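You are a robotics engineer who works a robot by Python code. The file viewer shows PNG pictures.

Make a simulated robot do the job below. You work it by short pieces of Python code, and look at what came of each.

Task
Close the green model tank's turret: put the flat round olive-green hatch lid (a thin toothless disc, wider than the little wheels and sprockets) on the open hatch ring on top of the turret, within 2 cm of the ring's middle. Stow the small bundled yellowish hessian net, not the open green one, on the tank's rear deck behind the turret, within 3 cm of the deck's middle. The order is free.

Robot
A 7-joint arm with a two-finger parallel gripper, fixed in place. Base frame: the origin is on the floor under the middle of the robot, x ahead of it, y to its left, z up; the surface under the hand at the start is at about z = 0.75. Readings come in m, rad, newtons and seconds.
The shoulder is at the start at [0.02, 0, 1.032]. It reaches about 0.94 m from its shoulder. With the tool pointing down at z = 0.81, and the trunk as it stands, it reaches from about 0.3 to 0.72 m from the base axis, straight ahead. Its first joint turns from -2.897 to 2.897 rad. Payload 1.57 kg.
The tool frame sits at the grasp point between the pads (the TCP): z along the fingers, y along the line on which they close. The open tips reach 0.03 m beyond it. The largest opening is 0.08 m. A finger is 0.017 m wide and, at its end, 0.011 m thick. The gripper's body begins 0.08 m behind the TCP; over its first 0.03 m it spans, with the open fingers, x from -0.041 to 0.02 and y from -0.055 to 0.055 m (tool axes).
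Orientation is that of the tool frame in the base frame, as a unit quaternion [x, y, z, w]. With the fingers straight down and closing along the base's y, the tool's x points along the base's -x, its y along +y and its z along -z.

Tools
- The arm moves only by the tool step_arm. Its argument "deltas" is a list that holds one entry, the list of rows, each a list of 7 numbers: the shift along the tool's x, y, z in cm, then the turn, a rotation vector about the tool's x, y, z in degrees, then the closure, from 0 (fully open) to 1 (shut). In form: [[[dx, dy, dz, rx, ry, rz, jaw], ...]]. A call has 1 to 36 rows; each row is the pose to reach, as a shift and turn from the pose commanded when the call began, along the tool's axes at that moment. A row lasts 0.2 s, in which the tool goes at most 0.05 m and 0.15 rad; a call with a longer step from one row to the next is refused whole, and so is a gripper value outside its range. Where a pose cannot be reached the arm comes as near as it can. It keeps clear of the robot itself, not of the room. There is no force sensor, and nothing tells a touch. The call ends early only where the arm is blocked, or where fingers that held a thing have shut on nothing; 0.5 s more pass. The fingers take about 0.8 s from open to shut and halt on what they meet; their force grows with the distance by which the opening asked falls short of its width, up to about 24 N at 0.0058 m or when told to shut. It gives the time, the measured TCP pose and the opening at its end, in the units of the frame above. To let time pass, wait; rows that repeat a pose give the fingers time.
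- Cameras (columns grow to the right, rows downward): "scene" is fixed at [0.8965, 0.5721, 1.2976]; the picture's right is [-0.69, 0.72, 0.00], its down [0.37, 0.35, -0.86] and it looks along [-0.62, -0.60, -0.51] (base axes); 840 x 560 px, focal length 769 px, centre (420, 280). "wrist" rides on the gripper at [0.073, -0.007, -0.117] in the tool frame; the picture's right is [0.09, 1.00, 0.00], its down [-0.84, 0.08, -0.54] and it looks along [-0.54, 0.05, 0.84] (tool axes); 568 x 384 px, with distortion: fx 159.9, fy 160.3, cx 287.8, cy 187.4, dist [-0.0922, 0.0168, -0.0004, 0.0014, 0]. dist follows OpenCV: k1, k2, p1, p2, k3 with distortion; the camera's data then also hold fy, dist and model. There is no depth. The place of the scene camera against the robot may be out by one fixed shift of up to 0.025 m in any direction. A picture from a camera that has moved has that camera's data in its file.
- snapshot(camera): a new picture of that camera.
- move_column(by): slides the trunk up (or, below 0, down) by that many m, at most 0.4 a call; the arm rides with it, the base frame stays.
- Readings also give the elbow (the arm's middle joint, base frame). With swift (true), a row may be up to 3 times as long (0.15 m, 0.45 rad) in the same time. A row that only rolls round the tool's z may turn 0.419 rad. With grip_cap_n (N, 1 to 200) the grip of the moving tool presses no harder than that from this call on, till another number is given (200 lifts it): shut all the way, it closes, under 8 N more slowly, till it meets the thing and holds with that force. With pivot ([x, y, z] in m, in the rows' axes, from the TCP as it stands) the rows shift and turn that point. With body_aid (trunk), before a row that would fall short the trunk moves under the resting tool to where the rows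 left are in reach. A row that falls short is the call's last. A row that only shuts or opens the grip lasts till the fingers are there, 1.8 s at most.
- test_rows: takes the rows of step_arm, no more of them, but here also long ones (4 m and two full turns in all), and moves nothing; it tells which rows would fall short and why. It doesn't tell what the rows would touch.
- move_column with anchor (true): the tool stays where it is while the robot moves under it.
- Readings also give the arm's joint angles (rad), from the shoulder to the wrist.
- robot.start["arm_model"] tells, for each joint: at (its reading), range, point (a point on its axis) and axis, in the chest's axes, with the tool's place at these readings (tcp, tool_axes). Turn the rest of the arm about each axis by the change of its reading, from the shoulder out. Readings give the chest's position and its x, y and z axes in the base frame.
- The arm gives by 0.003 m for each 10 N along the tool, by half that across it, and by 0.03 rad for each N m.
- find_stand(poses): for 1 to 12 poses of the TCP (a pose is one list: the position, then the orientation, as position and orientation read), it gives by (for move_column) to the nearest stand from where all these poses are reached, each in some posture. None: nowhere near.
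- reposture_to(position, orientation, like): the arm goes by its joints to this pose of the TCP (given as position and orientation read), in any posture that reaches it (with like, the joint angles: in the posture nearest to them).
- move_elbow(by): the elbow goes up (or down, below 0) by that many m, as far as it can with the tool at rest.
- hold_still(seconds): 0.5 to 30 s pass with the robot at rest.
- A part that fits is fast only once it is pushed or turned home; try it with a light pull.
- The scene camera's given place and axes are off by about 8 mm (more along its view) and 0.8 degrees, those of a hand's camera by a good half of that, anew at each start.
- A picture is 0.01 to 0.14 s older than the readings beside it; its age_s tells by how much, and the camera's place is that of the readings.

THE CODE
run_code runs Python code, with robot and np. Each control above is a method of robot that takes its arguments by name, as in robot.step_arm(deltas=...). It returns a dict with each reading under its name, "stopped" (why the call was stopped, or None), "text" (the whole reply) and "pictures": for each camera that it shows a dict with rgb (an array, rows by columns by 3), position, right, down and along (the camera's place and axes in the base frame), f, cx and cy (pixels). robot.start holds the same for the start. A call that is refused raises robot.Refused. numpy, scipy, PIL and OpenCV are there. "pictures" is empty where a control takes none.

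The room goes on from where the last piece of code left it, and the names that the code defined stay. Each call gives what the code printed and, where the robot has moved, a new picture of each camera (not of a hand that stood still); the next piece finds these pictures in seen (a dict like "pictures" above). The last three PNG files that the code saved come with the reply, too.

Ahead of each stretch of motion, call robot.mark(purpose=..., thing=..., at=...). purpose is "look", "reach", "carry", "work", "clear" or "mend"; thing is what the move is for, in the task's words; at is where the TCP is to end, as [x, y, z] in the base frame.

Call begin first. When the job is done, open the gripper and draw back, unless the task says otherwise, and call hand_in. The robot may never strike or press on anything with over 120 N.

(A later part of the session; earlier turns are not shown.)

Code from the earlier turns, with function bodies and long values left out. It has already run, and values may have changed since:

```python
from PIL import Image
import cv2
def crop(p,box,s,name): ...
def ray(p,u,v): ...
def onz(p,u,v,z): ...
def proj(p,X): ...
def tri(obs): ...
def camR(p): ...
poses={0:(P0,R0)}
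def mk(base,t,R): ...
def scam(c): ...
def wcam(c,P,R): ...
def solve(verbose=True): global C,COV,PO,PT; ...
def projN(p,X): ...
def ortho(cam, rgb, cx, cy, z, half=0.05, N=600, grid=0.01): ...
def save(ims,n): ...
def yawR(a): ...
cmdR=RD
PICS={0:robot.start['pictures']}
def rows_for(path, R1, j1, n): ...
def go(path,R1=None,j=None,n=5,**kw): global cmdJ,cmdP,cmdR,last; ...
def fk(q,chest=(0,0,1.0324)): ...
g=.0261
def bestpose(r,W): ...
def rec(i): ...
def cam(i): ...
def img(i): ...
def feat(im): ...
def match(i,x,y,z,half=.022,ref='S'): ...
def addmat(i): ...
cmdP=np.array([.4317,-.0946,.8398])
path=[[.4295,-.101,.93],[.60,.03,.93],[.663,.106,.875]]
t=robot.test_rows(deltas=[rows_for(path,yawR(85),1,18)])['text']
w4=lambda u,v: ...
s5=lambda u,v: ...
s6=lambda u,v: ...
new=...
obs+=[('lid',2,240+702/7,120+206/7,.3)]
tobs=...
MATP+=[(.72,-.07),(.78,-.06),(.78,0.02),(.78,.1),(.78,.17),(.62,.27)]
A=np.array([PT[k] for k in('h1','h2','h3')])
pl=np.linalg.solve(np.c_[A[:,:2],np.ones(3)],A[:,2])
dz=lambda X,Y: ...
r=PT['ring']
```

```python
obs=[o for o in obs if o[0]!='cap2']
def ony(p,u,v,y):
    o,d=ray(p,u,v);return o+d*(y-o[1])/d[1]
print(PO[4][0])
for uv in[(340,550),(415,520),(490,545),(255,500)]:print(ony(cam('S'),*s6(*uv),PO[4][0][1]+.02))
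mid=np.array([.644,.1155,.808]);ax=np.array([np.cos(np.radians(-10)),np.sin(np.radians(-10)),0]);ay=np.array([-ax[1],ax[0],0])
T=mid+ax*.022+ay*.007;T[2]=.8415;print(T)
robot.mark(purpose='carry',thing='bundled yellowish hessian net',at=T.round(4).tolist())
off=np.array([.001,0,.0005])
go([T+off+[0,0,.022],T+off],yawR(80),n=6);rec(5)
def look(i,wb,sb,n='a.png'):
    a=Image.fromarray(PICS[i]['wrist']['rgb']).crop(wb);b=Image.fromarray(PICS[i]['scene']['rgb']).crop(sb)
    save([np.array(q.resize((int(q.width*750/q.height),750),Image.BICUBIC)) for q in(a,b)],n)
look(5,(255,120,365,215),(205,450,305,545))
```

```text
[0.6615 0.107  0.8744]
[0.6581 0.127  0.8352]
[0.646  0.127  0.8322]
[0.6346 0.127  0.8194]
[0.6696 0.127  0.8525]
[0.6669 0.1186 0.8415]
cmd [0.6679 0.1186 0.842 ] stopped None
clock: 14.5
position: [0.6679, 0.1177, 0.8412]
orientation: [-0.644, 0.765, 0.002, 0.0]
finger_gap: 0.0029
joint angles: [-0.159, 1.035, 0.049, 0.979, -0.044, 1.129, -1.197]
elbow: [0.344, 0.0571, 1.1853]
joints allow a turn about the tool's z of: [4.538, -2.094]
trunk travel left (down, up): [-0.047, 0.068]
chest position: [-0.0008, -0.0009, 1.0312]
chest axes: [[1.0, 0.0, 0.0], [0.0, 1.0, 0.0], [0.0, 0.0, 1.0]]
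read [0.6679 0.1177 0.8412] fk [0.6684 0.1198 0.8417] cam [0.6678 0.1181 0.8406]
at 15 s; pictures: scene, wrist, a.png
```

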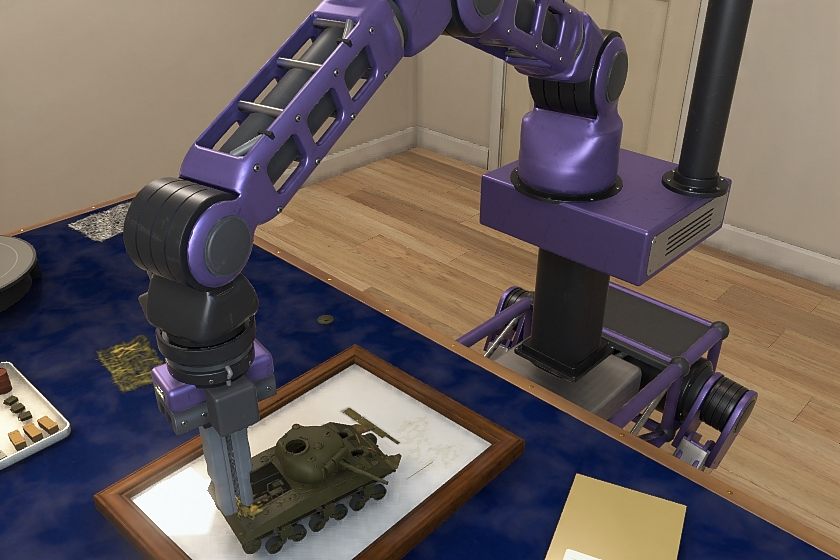

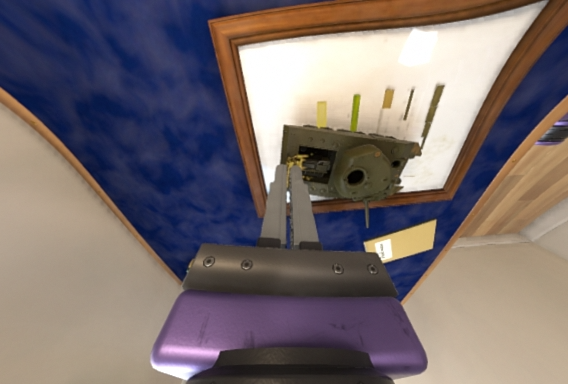

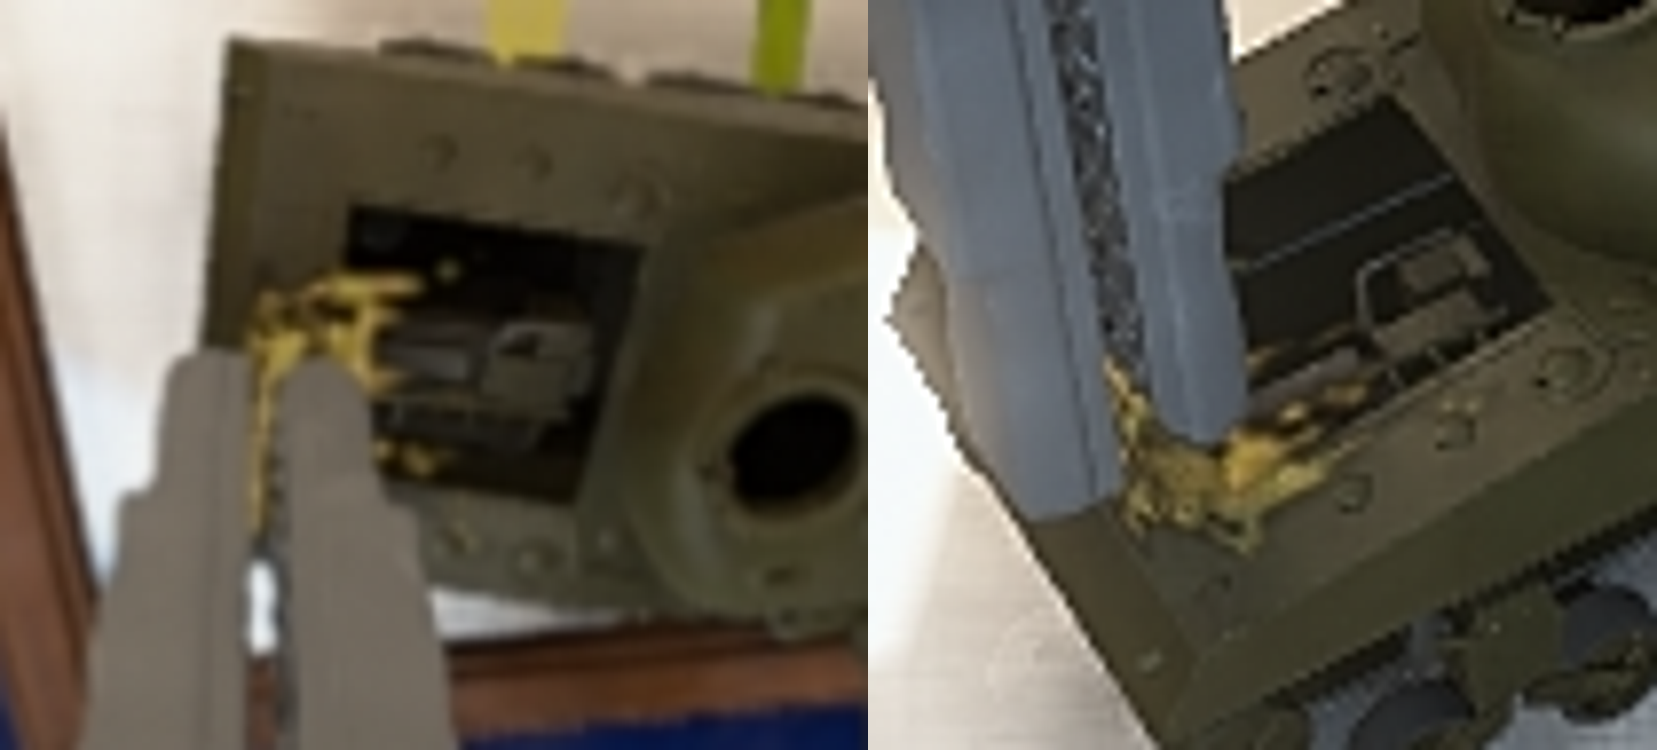

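```python
robot.mark(purpose='clear',thing='bundled yellowish hessian net',at=[.668,.118,.885])
last=robot.step_arm(deltas=[[[0,0,0,0,0,0,j] for j in(.84,.7,.55)]]);cmdJ=.55;print(last['text']);rec(6)
look(6,(255,120,365,215),(205,450,305,545))
```

```text
clock: 15.9
position: [0.668, 0.1178, 0.8414]
orientation: [-0.644, 0.765, 0.001, 0.001]
finger_gap: 0.0358
joint angles: [-0.159, 1.035, 0.049, 0.979, -0.044, 1.129, -1.197]
elbow: [0.3441, 0.0516, 1.1852]
joints allow a turn about the tool's z of: [4.538, -2.094]
trunk travel left (down, up): [-0.047, 0.068]
chest position: [-0.0008, -0.0009, 1.0312]
chest axes: [[1.0, 0.0, 0.0], [0.0, 1.0, 0.0], [0.0, 0.0, 1.0]]
read [0.668  0.1178 0.8414] fk [0.6684 0.1198 0.8417] cam [0.668  0.1181 0.8407]
at 16 s; pictures: scene, wrist, a.png
```

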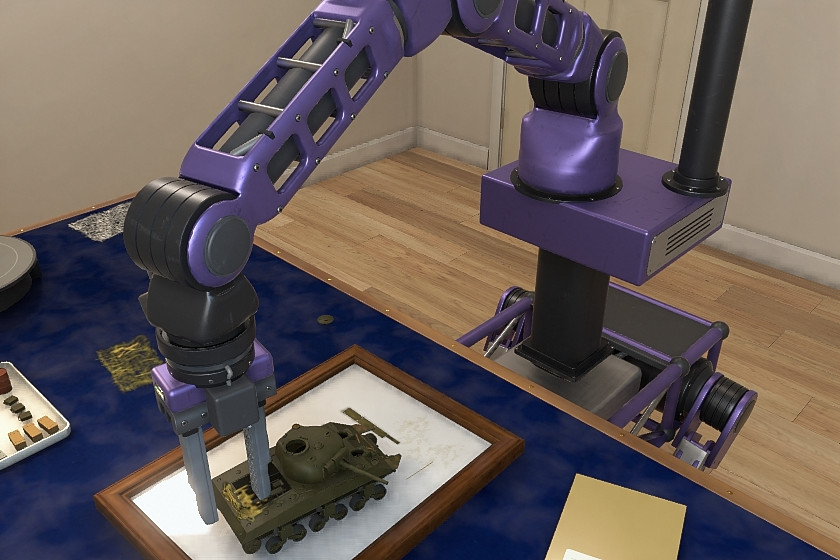

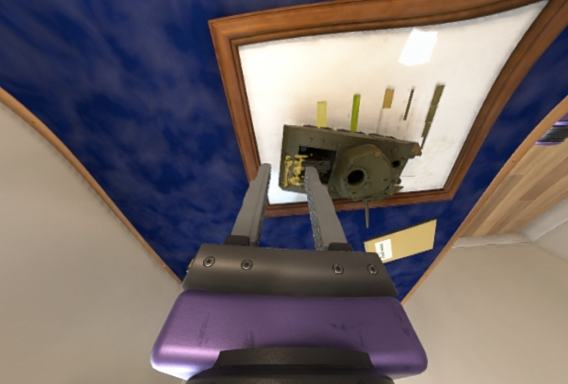

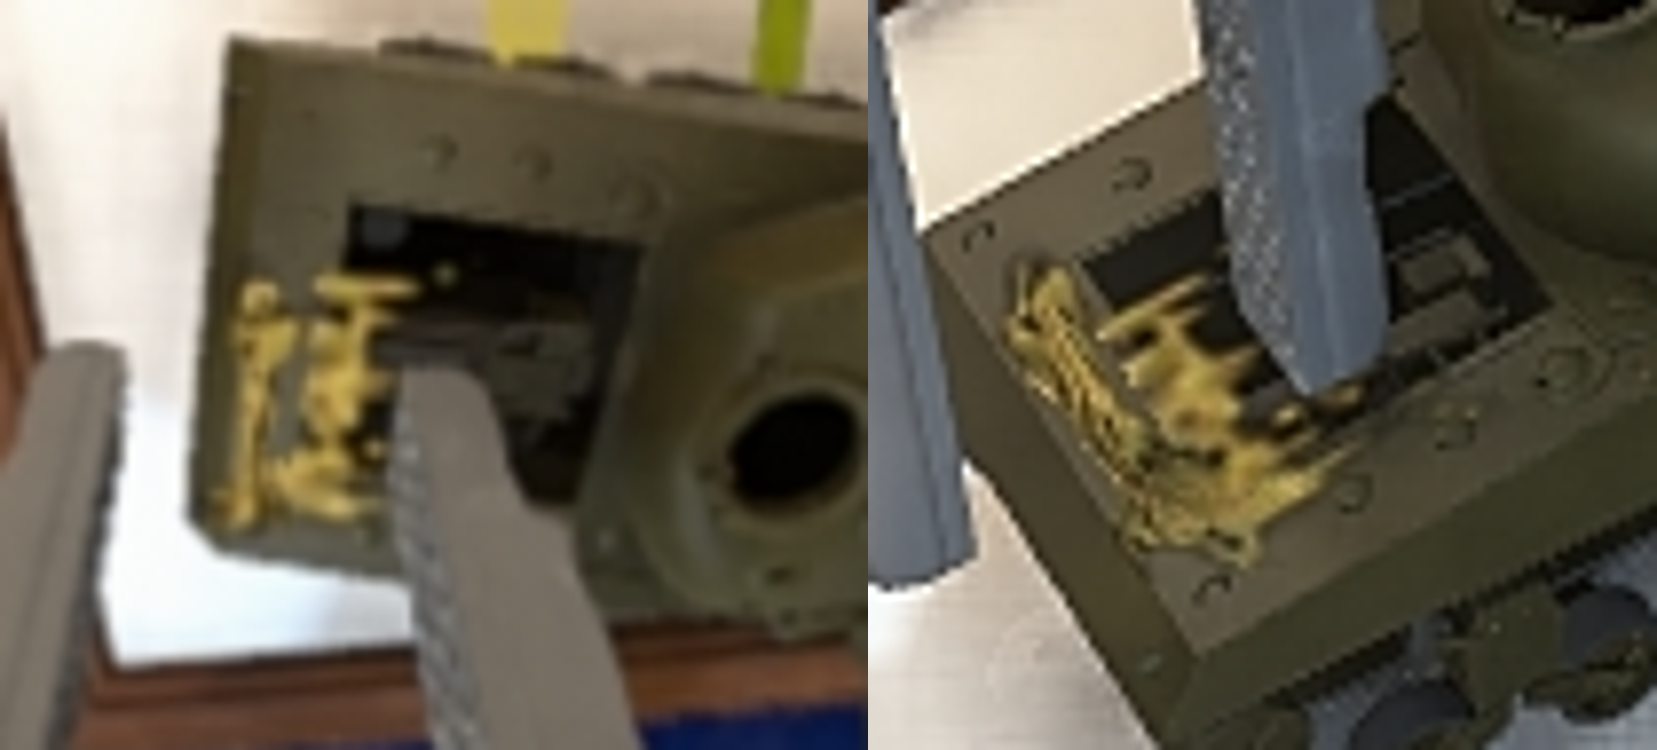

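```python
L=PT['lid'].copy()
robot.mark(purpose='reach',thing='olive-green hatch lid',at=[round(L[0],4),round(L[1],4),.779])
path=[[.668,.1186,.93],[.64,.09,.95],[L[0],L[1],.90],[L[0],L[1],.86],[L[0]+.0004,L[1]+.0003,.788]]
rows=rows_for(path,yawR(55),.55,21)
print(np.array([cmdP+cmdR.apply(np.array(r[:3])/100) for r in rows]))
t=robot.test_rows(deltas=[rows])['text'];print(t)
if 'every row' in t:
    go(path,yawR(55),n=21);rec(7)
    look(7,(255,135,325,195),(295,285,355,335))
```

```text
[[ 0.6679  0.1186  0.8447]
 [ 0.6677  0.1184  0.8527]
 [ 0.6665  0.1173  0.8658]
 [ 0.662   0.1133  0.8827]
 [ 0.6505  0.1035  0.8991]
 [ 0.6321  0.0881  0.9099]
 [ 0.6095  0.0695  0.9154]
 [ 0.5843  0.049   0.917 ]
 [ 0.5576  0.0274  0.9157]
 [ 0.5299  0.0051  0.9121]
 [ 0.5021 -0.0171  0.9065]
 [ 0.4749 -0.0389  0.8989]
 [ 0.449  -0.0595  0.8895]
 [ 0.4251 -0.0784  0.8781]
 [ 0.4044 -0.0948  0.8644]
 [ 0.3883 -0.1076  0.8479]
 [ 0.3786 -0.1152  0.8292]
 [ 0.375  -0.118   0.8119]
 [ 0.3743 -0.1186  0.7987]
 [ 0.3743 -0.1186  0.7907]
 [ 0.3743 -0.1186  0.788 ]]
every row is in reach
cmd [ 0.3743 -0.1186  0.788 ] stopped None
clock: 20.4
position: [0.374, -0.1184, 0.7887]
orientation: [-0.463, 0.886, -0.001, 0.002]
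finger_gap: 0.0358
joint angles: [0.26, 0.525, -0.072, 2.244, 0.105, 0.37, -1.384]
elbow: [0.2254, -0.0587, 1.3239]
joints allow a turn about the tool's z of: [5.411, -2.793]
trunk travel left (down, up): [-0.047, 0.068]
chest position: [-0.0007, -0.0009, 1.0317]
chest axes: [[1.0, 0.0, -0.0002], [0.0, 1.0, 0.0], [0.0002, 0.0, 1.0]]
read [ 0.374  -0.1184  0.7887] fk [ 0.3744 -0.1186  0.7877] cam [ 0.373  -0.12    0.7869]
at 20 s; pictures: scene, wrist, a.png
```

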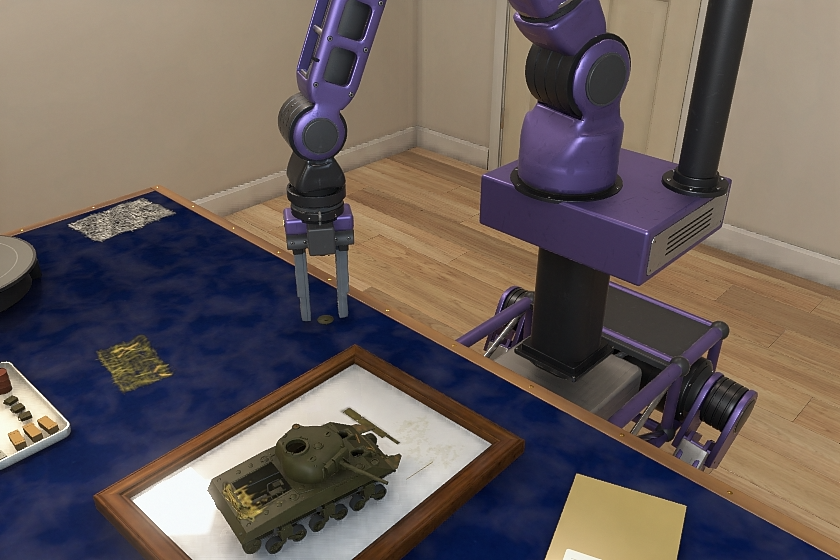

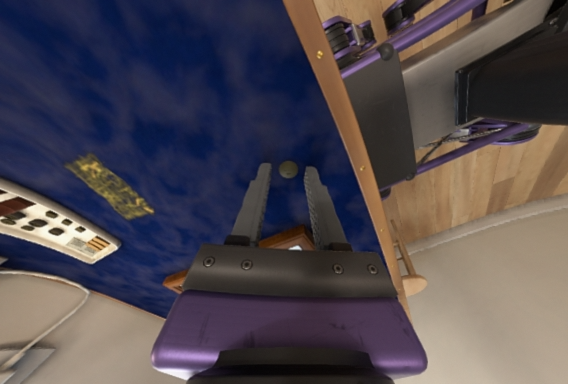

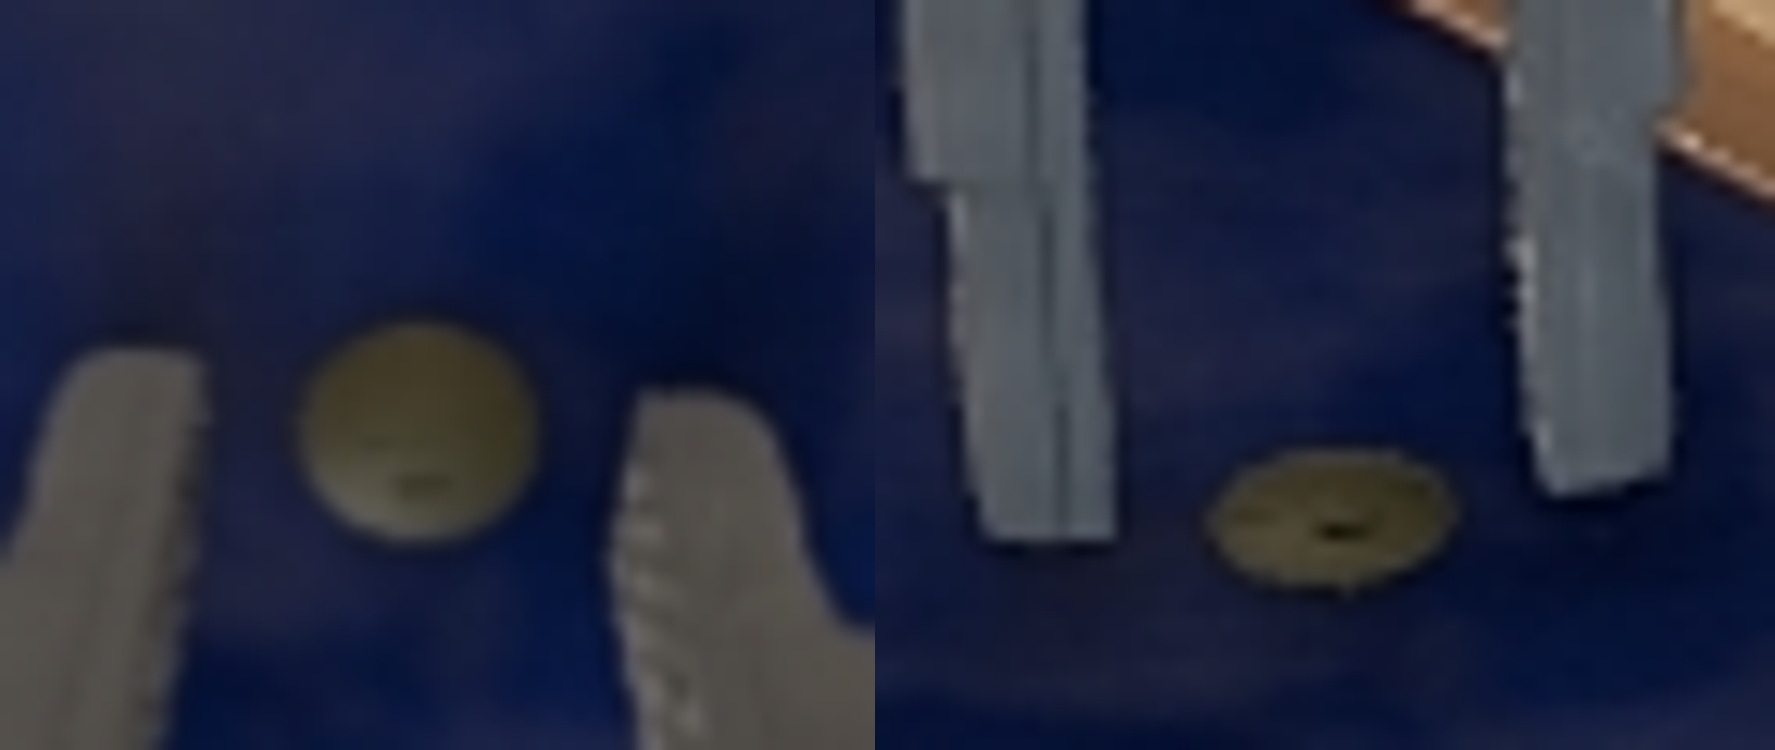

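```python
w7=lambda u,v:(255+u/12.5,135+v/12.5);s7=lambda u,v:(295+(u-875)/12.5,285+v/12.5)
g7=.0179
obs+=[('lid',7,*w7(419,434),.3)]
tobs+=[('S',7,[-.0085,-g7,.03],*s7(1118,540),.4),('S',7,[-.0085,g7,.03],*s7(1543,499),.4),('W',7,[.0085,-g7,.03],*w7(207,351),.5),('W',7,[.0085,g7,.03],*w7(637,388),.5)]
w6=lambda u,v:(255+u/7.895,120+v/7.895)
obs+=[('h1',6,*w6(348,205),.5),('h2',6,*w6(645,247),.7),('h3',6,*w6(578,506),.7),('ring',6,*w6(795,455),.7)]
addmat(7);solve()
print([round(float(PT[n][2]),4) for n in PT if n[0]=='_'])
print(PO[7][0],PO[7][1].inv().apply(PT['lid']-PO[7][0]), (PO[7][1]*yawR(55).inv()).as_rotvec())
```

```text
7 (0.35, -0.17) [-1.4604 -1.7671  0.    ] 0.97
7 (0.35, -0.215) [-2.0935 -1.3981  0.    ] 0.99
7 (0.41, -0.17) [-2.6463 -2.0273  0.    ] 0.98
7 (0.41, -0.215) [-2.608  -1.8714  0.    ] 0.99
7 (0.47, -0.16) [-2.3861 -2.3571  0.    ] 0.99
7 (0.47, -0.21) [-2.4079 -2.2527  0.    ] 0.99
7 (0.52, -0.14) [-2.9769 -2.8626  0.    ] 1.0
7 (0.52, -0.2) [-3.3456 -2.6209  0.    ] 0.99
7 (0.53, -0.085) [-2.932  -3.6151  0.    ] 0.96
7 (0.59, -0.1) [-3.3125 -3.2118  0.    ] 0.99
7 (0.65, -0.1) [-4.2108 -4.02    0.    ] 0.99
7 (0.72, -0.07) [-4.5104 -4.5774  0.    ] 0.94
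C [ 0.0014 -0.0179  0.0006 -0.0036  0.0089  0.0037  0.0063 -0.0009 -0.0081
  0.      0.0004  0.002 ] 
sd [0.0016 0.0015 0.0018 0.0018 0.0026 0.0018 0.0006 0.0004 0.0005 0.0017
 0.0027 0.0018] cost 130.5058321576051
ant [0.5848 0.0971 0.8314] [0.0006 0.0006 0.0009] [('S', [-0.1, 0.1]), (4, [0.1, 0.0])]
cap1 [0.6188 0.0929 0.8118] [0.0006 0.0006 0.001 ] [('S', [0.1, -0.1]), (4, [-0.2, -0.1])]
d1 [0.6633 0.0763 0.8063] [0.0013 0.0015 0.0021] [('S', [-0.5, 0.1]), (4, [0.6, 0.2])]
frame c1 [ 0.3977 -0.0322  0.7663] [0.0011 0.0012 0.0014] [('S', [-0.2, -0.1]), (0, [-0.1, -0.3]), (4, [-0.1, 0.6])]
frame c3 [ 0.7325 -0.0259  0.7653] [0.0013 0.0015 0.0022] [('S', [-0.9, -0.4]), (0, [0.4, -0.2]), (1, [-0.1, -0.3]), (4, [0.5, 0.3])]
gun [0.5708 0.2027 0.8242] [0.0007 0.0007 0.0009] [('S', [0.0, -0.0]), (4, [-0.1, -0.0])]
h1 [0.6545 0.0924 0.8075] [0.0005 0.0006 0.0009] [('S', [0.0, -0.0]), (4, [-0.3, -0.2]), (6, [0.2, 0.2])]
h2 [0.6167 0.0996 0.8113] [0.0005 0.0006 0.0009] [('S', [-0.0, 0.0]), (4, [-0.1, -0.1]), (6, [0.1, 0.1])]
h3 [0.6234 0.1387 0.8103] [0.0006 0.0006 0.0009] [('S', [0.0, -0.0]), (4, [-0.1, 0.0]), (6, [-0.0, -0.1])]
hole1 [0.5483 0.1188 0.8119] [0.0009 0.0009 0.0011] [('S', [-0.4, 0.2]), (0, [0.4, -0.0]), (4, [1.6, 0.3])]
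hole2 [0.5545 0.1466 0.8112] [0.001  0.0013 0.0015] [('S', [-0.0, -0.0]), (0, [0.0, -0.0])]
lid [ 0.3738 -0.1192  0.7527] [0.0005 0.0005 0.0008] [('S', [0.2, -0.1]), (0, [-0.1, -0.1]), (1, [0.2, -0.1]), (2, [-0.2, 0.2]), (7, [-0.0, -0.1])]
net [ 0.4292 -0.1008  0.7549] [0.0032 0.0051 0.0048] [('S', [0.0, 0.0]), (0, [-0.0, 0.0])]
ring [0.6021 0.1193 0.8324] [0.0006 0.0006 0.0008] [('S', [-0.2, 0.1]), (0, [0.2, 0.0]), (4, [0.2, 0.1]), (6, [0.0, -0.1])]
strip [0.4804 0.1242 0.7612] [0.0008 0.0007 0.0011] [('S', [0.1, 0.1]), (0, [-0.4, 0.1]), (4, [-0.0, 0.0])]
white c1 [ 0.4203 -0.0089  0.7624] [0.0007 0.0008 0.0009] [('S', [0.4, -0.1]), (0, [-0.2, 0.2]), (1, [-0.2, -0.2])]
('S', 0, [-0.0085, -0.04, 0.03]) [0.4 0.3]
('S', 0, [0.0085, -0.04, 0.03]) [1.2 0.1]
('S', 0, [-0.0085, 0.04, 0.03]) [-1.  -0.6]
('W', 0, [0.0085, -0.04, 0.03]) [ 0.8 -0.3]
('W', 0, [-0.0085, -0.04, 0.03]) [0.8 0.4]
('W', 0, [0.0085, 0.04, 0.03]) [-0.6 -0.1]
('W', 0, [-0.0085, 0.04, 0.03]) [-0.6  0.6]
('S', 1, [-0.0085, 0.0261, 0.03]) [0.1 0.5]
('S', 1, [0.0085, 0.0261, 0.03]) [0.2 0.6]
('S', 1, [-0.0085, -0.0261, 0.03]) [0.7 0.2]
('W', 1, [0.0085, -0.0261, 0.03]) [ 0.9 -0.2]
('W', 1, [0.0085, 0.0261, 0.03]) [ 0.2 -0.5]
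('W', 1, [-0.0085, 0.0261, 0.03]) [-0.1  0.4]
('S', 2, [-0.0085, 0.0261, 0.03]) [-0.5  0.5]
('S', 2, [0.0085, 0.0261, 0.03]) [-0.1 -0.1]
('S', 2, [-0.0085, -0.0261, 0.03]) [1.  0.2]
('W', 2, [0.0085, -0.0261, 0.03]) [ 0.5 -0.3]
('W', 2, [0.0085, 0.0261, 0.03]) [ 0.1 -0.4]
('S', 7, [-0.0085, -0.0179, 0.03]) [-2.3 -6.1]
('S', 7, [-0.0085, 0.0179, 0.03]) [-8.6 -5.5]
('W', 7, [0.0085, -0.0179, 0.03]) [0.6 0.2]
('W', 7, [0.0085, 0.0179, 0.03]) [-0.2 -0. ]
[0.7512, 0.7514, 0.7498, 0.7504, 0.7509, 0.7507, 0.7506, 0.752, 0.7496, 0.7505, 0.7506, 0.7503, 0.7504, 0.7502, 0.7499, 0.75, 0.7499]
[ 0.3742 -0.1186  0.7864] [0.0008 0.0001 0.0337] [-0.0006 -0.0062  0.004 ]
at 20 s; pictures: none, as the robot has not moved
```

```python
s7=lambda u,v:(295+(u-875)/15,285+v/15)
tobs=[o for o in tobs if not(o[0]=='S' and o[1]==7)]+[('S',7,[-.0085,-g7,.03],*s7(1118,540),.4),('S',7,[-.0085,g7,.03],*s7(1543,499),.4)]
solve(False)
print(C,[round(float(PT[n][2]),4) for n in PT if n[0]=='_'],PT['lid'],PT['ring'])
print(PO[7][0],PO[7][1].inv().apply(PT['lid']-PO[7][0]), (PO[7][1]*yawR(55).inv()).as_rotvec())
for i in PO:print(i,PO[i][0]-poses[i][0],(PO[i][1]*poses[i][1].inv()).as_rotvec())
for o in tobs[-4:]:print(proj(cam('S' if o[0]=='S' else 7),PO[7][0]+PO[7][1].apply(o[2]))-o[3:5])
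```

```text
[ 0.0013 -0.019   0.0012 -0.0018  0.0082  0.0028  0.0058 -0.0007 -0.0074
 -0.0004  0.0017  0.0022] [0.7503, 0.7503, 0.749, 0.7495, 0.7504, 0.7502, 0.7502, 0.7515, 0.7488, 0.7497, 0.7498, 0.7497, 0.7498, 0.7495, 0.7492, 0.7493, 0.7492] [ 0.3738 -0.1188  0.752 ] [0.602  0.1195 0.8321]
[ 0.374  -0.119   0.7873] [0.0001 0.0004 0.0353] [-0.     -0.005   0.0042]
0 [ 0.0001 -0.0001 -0.0001] [-0.0003  0.     -0.0003]
1 [-0.0004  0.      0.0002] [0.0003 0.0007 0.0002]
2 [0.0003 0.0001 0.0001] [-0.0002 -0.0005 -0.0006]
3 [0. 0. 0.] [0. 0. 0.]
4 [ 0.     -0.0001  0.    ] [ 0.      0.0001 -0.    ]
5 [0. 0. 0.] [ 0. -0. -0.]
6 [-0.0003  0.0001  0.0001] [ 0.      0.0001 -0.    ]
7 [ 0.0002  0.     -0.0004] [-0.0001  0.0001  0.0006]
[0.2707 0.2359]
[-0.3181 -0.0052]
[ 0.3951 -0.1415]
[-0.1684 -0.182 ]
at 20 s; pictures: none, as the robot has not moved
```

```python
go([[cmdP[0],cmdP[1],.7795]],n=3);rec(8)
go([cmdP],j=1,n=1,grip_cap_n=8);rec(9)
look(8,(255,135,325,195),(295,290,355,340),'a.png')
look(9,(255,135,325,195),(295,290,355,340),'b.png')
```

```text
cmd [ 0.3743 -0.1186  0.7795] stopped None
clock: 21.4
position: [0.3751, -0.1178, 0.7802]
orientation: [-0.463, 0.886, -0.001, 0.002]
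finger_gap: 0.0358
joint angles: [0.262, 0.546, -0.066, 2.241, 0.106, 0.353, -1.382]
elbow: [0.2322, -0.0609, 1.3202]
joints allow a turn about the tool's z of: [5.411, -2.793]
trunk travel left (down, up): [-0.047, 0.068]
chest position: [-0.0004, 0.0007, 1.031]
chest axes: [[1.0, 0.0, 0.0001], [0.0, 1.0, 0.0], [-0.0001, 0.0, 1.0]]
read [ 0.3751 -0.1178  0.7802] fk [ 0.375  -0.1174  0.7796] cam [ 0.3743 -0.118   0.7789]
cmd [ 0.3743 -0.1186  0.7795] stopped None
clock: 23.0
position: [0.3752, -0.1179, 0.7801]
orientation: [-0.462, 0.887, -0.001, -0.001]
finger_gap: 0.0202
joint angles: [0.258, 0.548, -0.07, 2.238, 0.105, 0.358, -1.377]
elbow: [0.2321, -0.0568, 1.3225]
joints allow a turn about the tool's z of: [5.411, -2.793]
trunk travel left (down, up): [-0.047, 0.068]
chest position: [-0.0004, 0.0007, 1.0309]
chest axes: [[1.0, 0.0, 0.0002], [0.0, 1.0, 0.0], [-0.0002, 0.0, 1.0]]
read [ 0.3752 -0.1179  0.7801] fk [ 0.375  -0.1176  0.7792] cam [ 0.3737 -0.1189  0.7795]
at 23 s; pictures: scene, wrist, a.png, b.png
```

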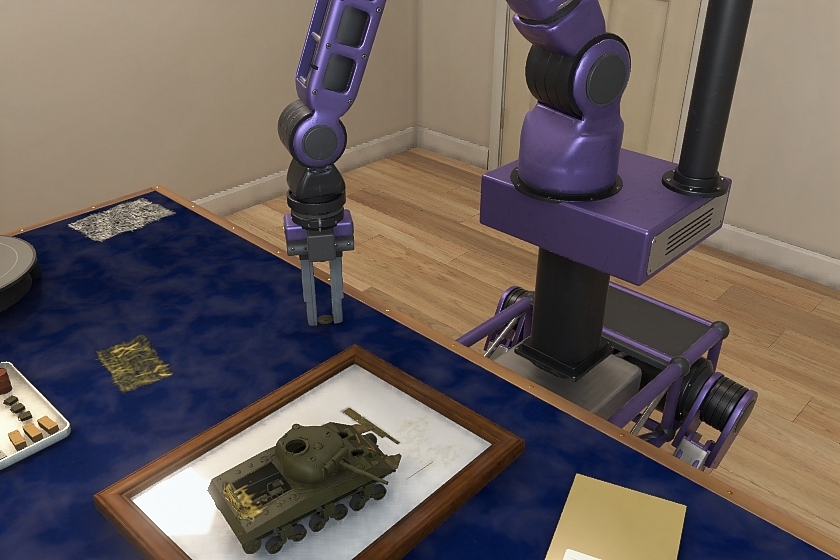

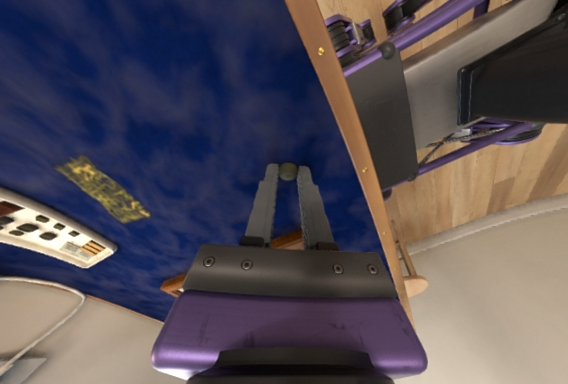

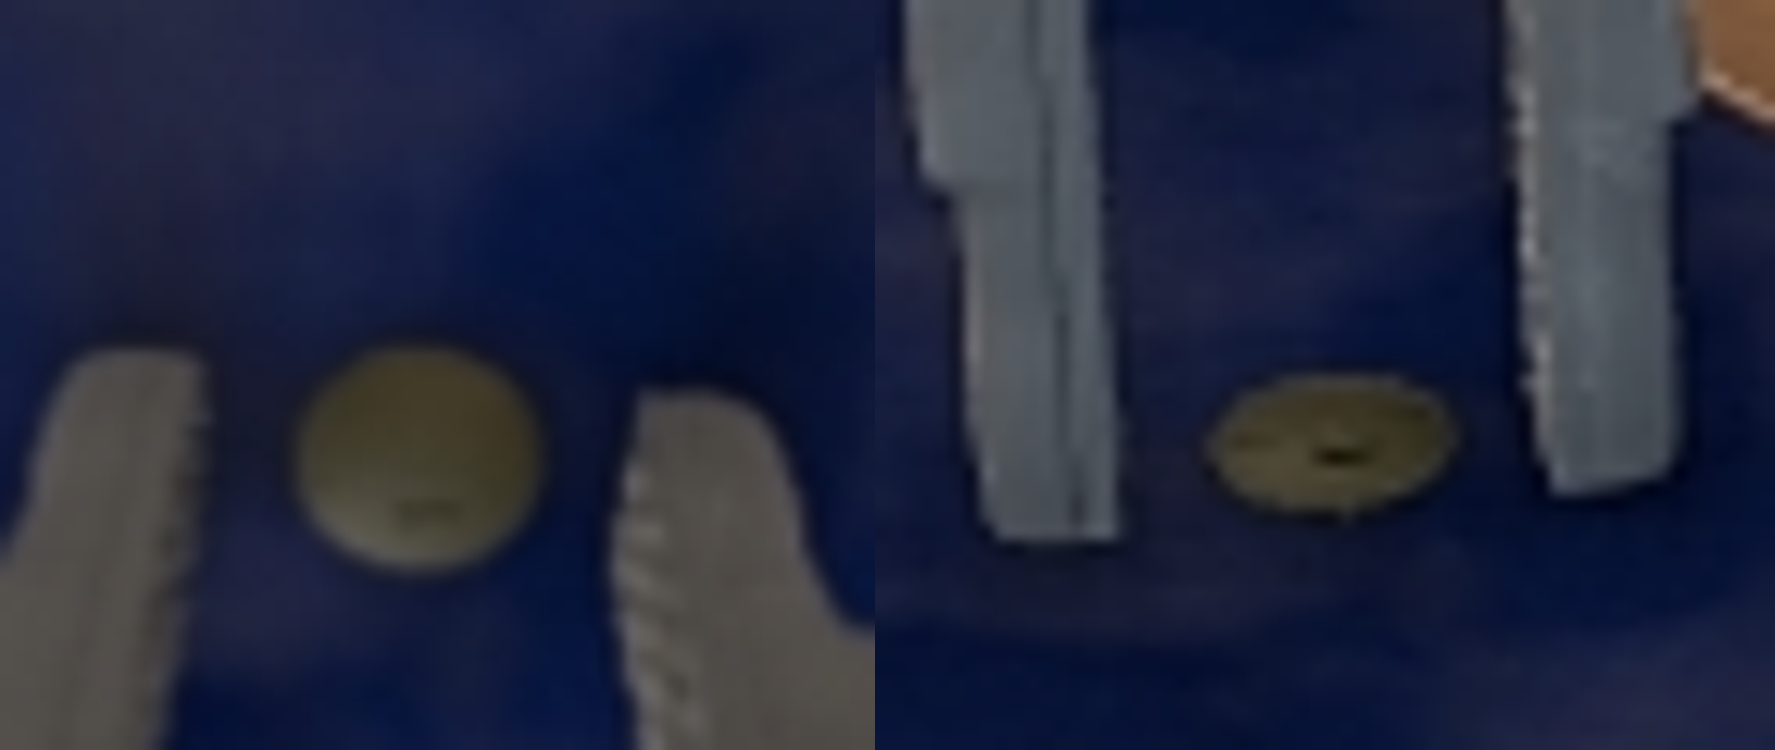

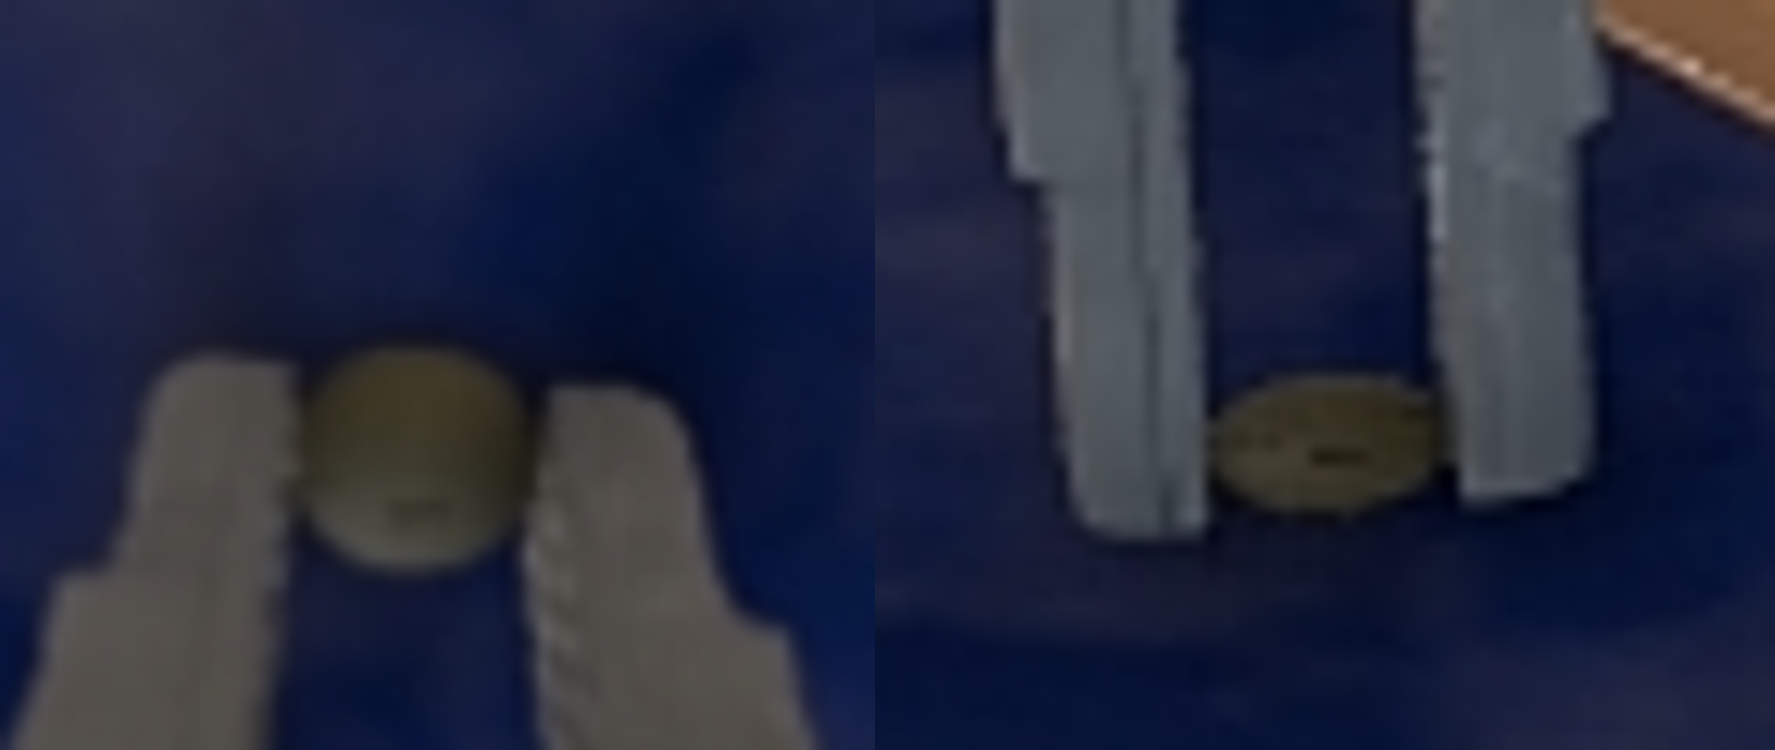

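```python
RG=PT['ring'].copy()
robot.mark(purpose='carry',thing='olive-green hatch lid',at=[round(RG[0],4),round(RG[1],4),.8625])
path=[[cmdP[0],cmdP[1],.90],[.42,-.07,.93],[RG[0],RG[1],.95],[RG[0]+.001,RG[1]+.001,.874]]
rows=rows_for(path,yawR(55),1,19)
t=robot.test_rows(deltas=[rows])['text'];print(t)
if 'every row' in t:
    go(path,yawR(55),n=19);rec(10)
    look(10,(255,135,325,195),(262,405,332,465),'a.png')
```

```text
every row is in reach
cmd [0.603  0.1205 0.874 ] stopped None
clock: 27.2
position: [0.603, 0.121, 0.872]
orientation: [-0.462, 0.887, -0.001, -0.001]
finger_gap: 0.0202
joint angles: [-0.229, 0.794, -0.038, 1.354, 0.033, 0.995, -0.777]
elbow: [0.2963, 0.0625, 1.2565]
joints allow a turn about the tool's z of: [4.363, -2.793]
trunk travel left (down, up): [-0.047, 0.068]
chest position: [-0.0003, 0.0007, 1.0308]
chest axes: [[1.0, 0.0, 0.0], [0.0, 1.0, 0.0], [0.0, 0.0, 1.0]]
read [0.603 0.121 0.872] fk [0.6021 0.1215 0.8718] cam [0.6019 0.1211 0.872 ]
at 27 s; pictures: scene, wrist, a.png
```

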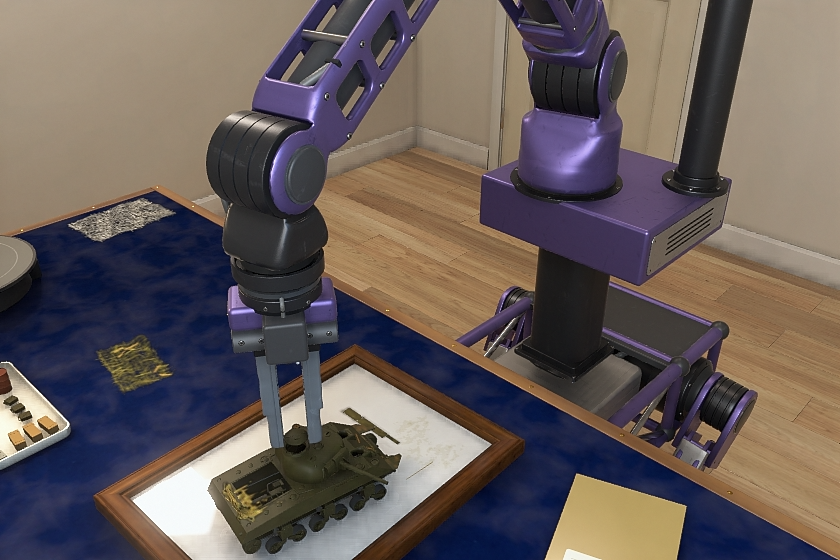

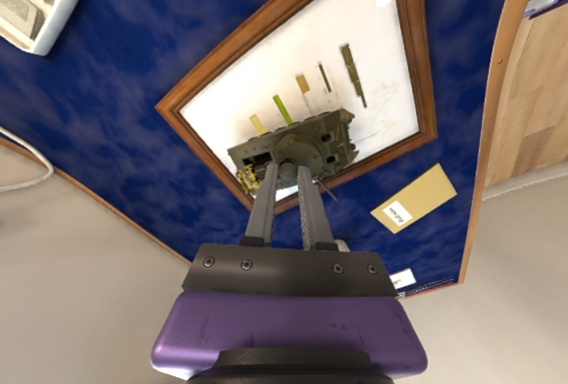

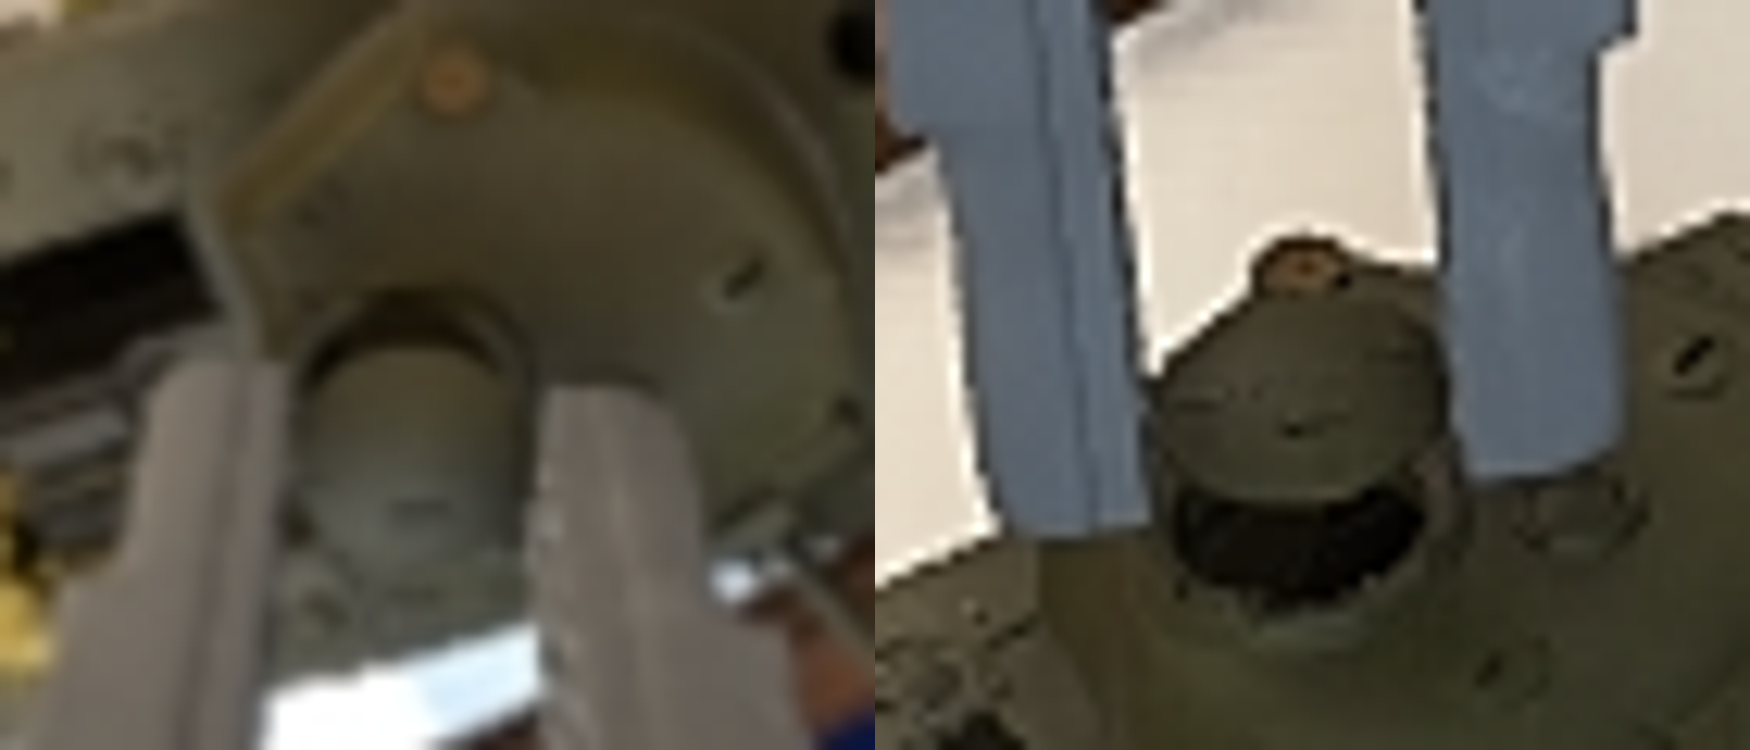

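```python
s10=lambda u,v:(262+(u-875)/12.5,405+v/12.5)
obs+=[('ant',10,*w7(455,81),.4),('hook',10,*w7(743,280),.5),('hook','S',*s10(1692,355),.5),('cap1',10,*w7(130,155),1),('h2',10,*w7(186,213),1.5),
('held',10,*w7(412,460),.3),('held','S',*s10(1298,399),.3)]
tobs+=[('S',10,[-.0085,-.0101,.03],*s10(1150,523),.5),('S',10,[-.0085,.0101,.03],*s10(1466,480),.5)]
solve(False)
print(PT['held'],PT['ring'],PT['ring']-PT['held'],PO[10][0],PO[10][1].inv().apply(PT['held']-PO[10][0]),PT['hook'],PT['ant'])
def overlay(i,circs,wb,sb,n):
    out=[]
    for c,rgb,b in((cam(i),PICS[i]['wrist']['rgb'],wb),(cam('S'),PICS[i]['scene']['rgb'],sb)):
        s=750/(b[3]-b[1]);im=np.array(Image.fromarray(rgb).crop(b).resize((int((b[2]-b[0])*s),750),Image.BICUBIC));im=np.clip(im*1.7,0,255).astype(np.uint8)
        for X,r,col in circs:
            a=np.linspace(0,6.283,40);uv=(projN(c,X+r*np.c_[np.cos(a),np.sin(a),0*a])-b[:2])*s
            for q in uv:cv2.circle(im,(int(q[0]),int(q[1])),1,col,-1)
        out.append(im)
    save(out,n)
overlay(10,[(PT['held'],.0104,(255,0,0)),(PT['ring'],.0087,(0,255,255))],(255,135,325,195),(262,405,332,465),'a.png')
```

```text
[0.6019 0.1206 0.8435] [0.602  0.1195 0.8318] [ 0.0001 -0.0011 -0.0117] [0.6023 0.1213 0.8722] [ 0.0007 -0.0001  0.0287] [0.5709 0.1253 0.8309] [0.5846 0.0972 0.8307]
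at 27 s; pictures: a.png
```

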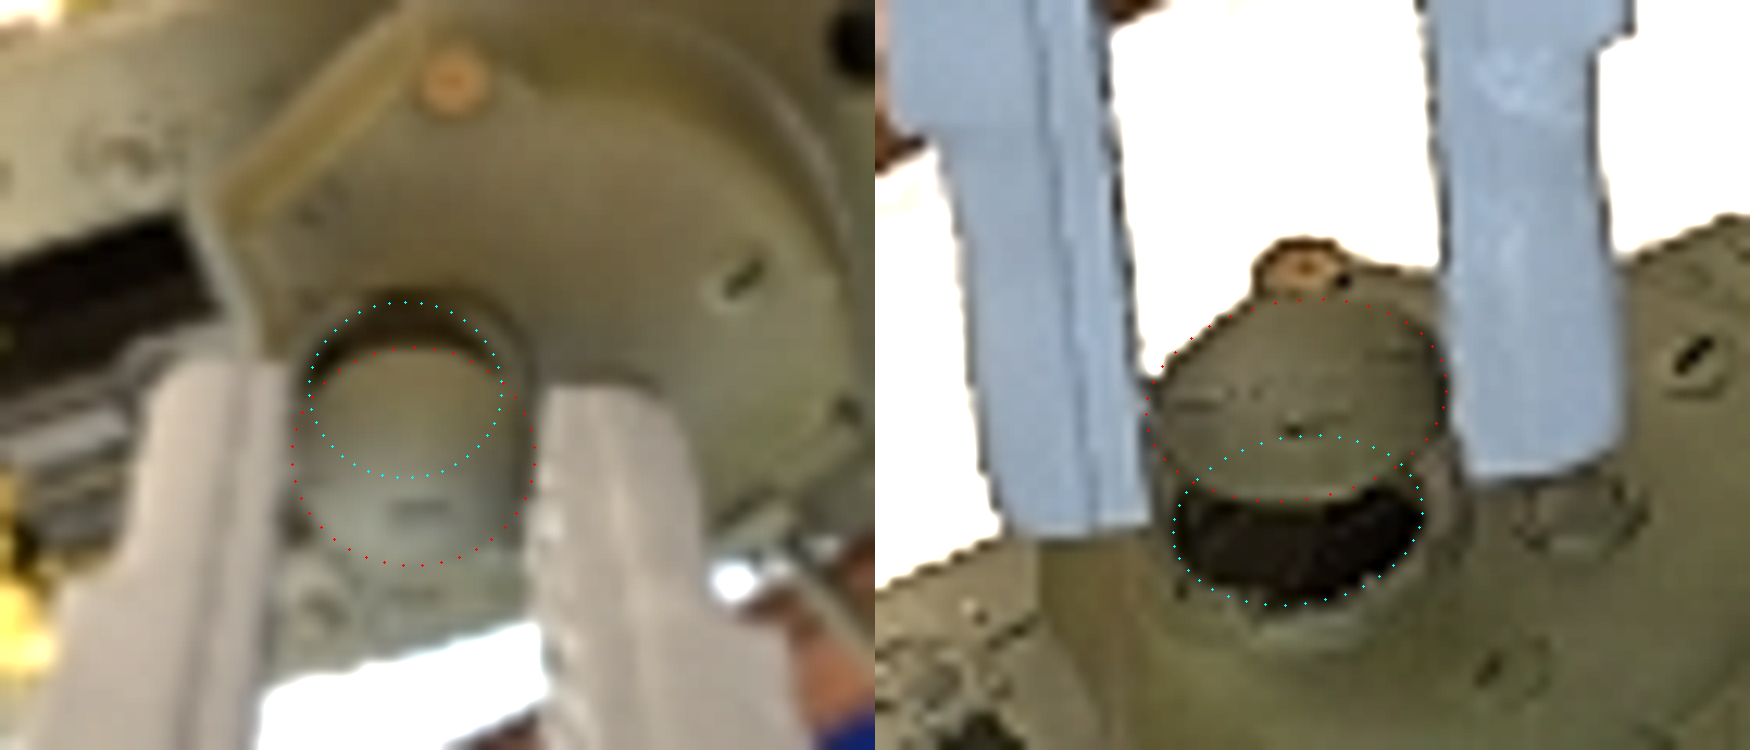

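```python
go([cmdP+[0,-.0011,-.0098]],n=4);rec(11)
overlay(11,[(PT['ring']+[0,0,.0015],.0104,(0,255,255))],(255,135,325,195),(262,405,332,465),'a.png')
```

```text
cmd [0.603  0.1194 0.8642] stopped None
clock: 28.3
position: [0.6038, 0.1214, 0.8647]
orientation: [-0.462, 0.887, -0.001, -0.001]
finger_gap: 0.0204
joint angles: [-0.227, 0.806, -0.037, 1.356, 0.033, 0.979, -0.778]
elbow: [0.2996, 0.0604, 1.2554]
joints allow a turn about the tool's z of: [4.363, -2.793]
trunk travel left (down, up): [-0.047, 0.068]
chest position: [-0.0005, 0.0007, 1.0309]
chest axes: [[1.0, 0.0, 0.0003], [0.0, 1.0, 0.0], [-0.0003, 0.0, 1.0]]
read [0.6038 0.1214 0.8647] fk [0.6031 0.1209 0.8641] cam [0.6022 0.1198 0.863 ]
at 28 s; pictures: scene, wrist, a.png
```

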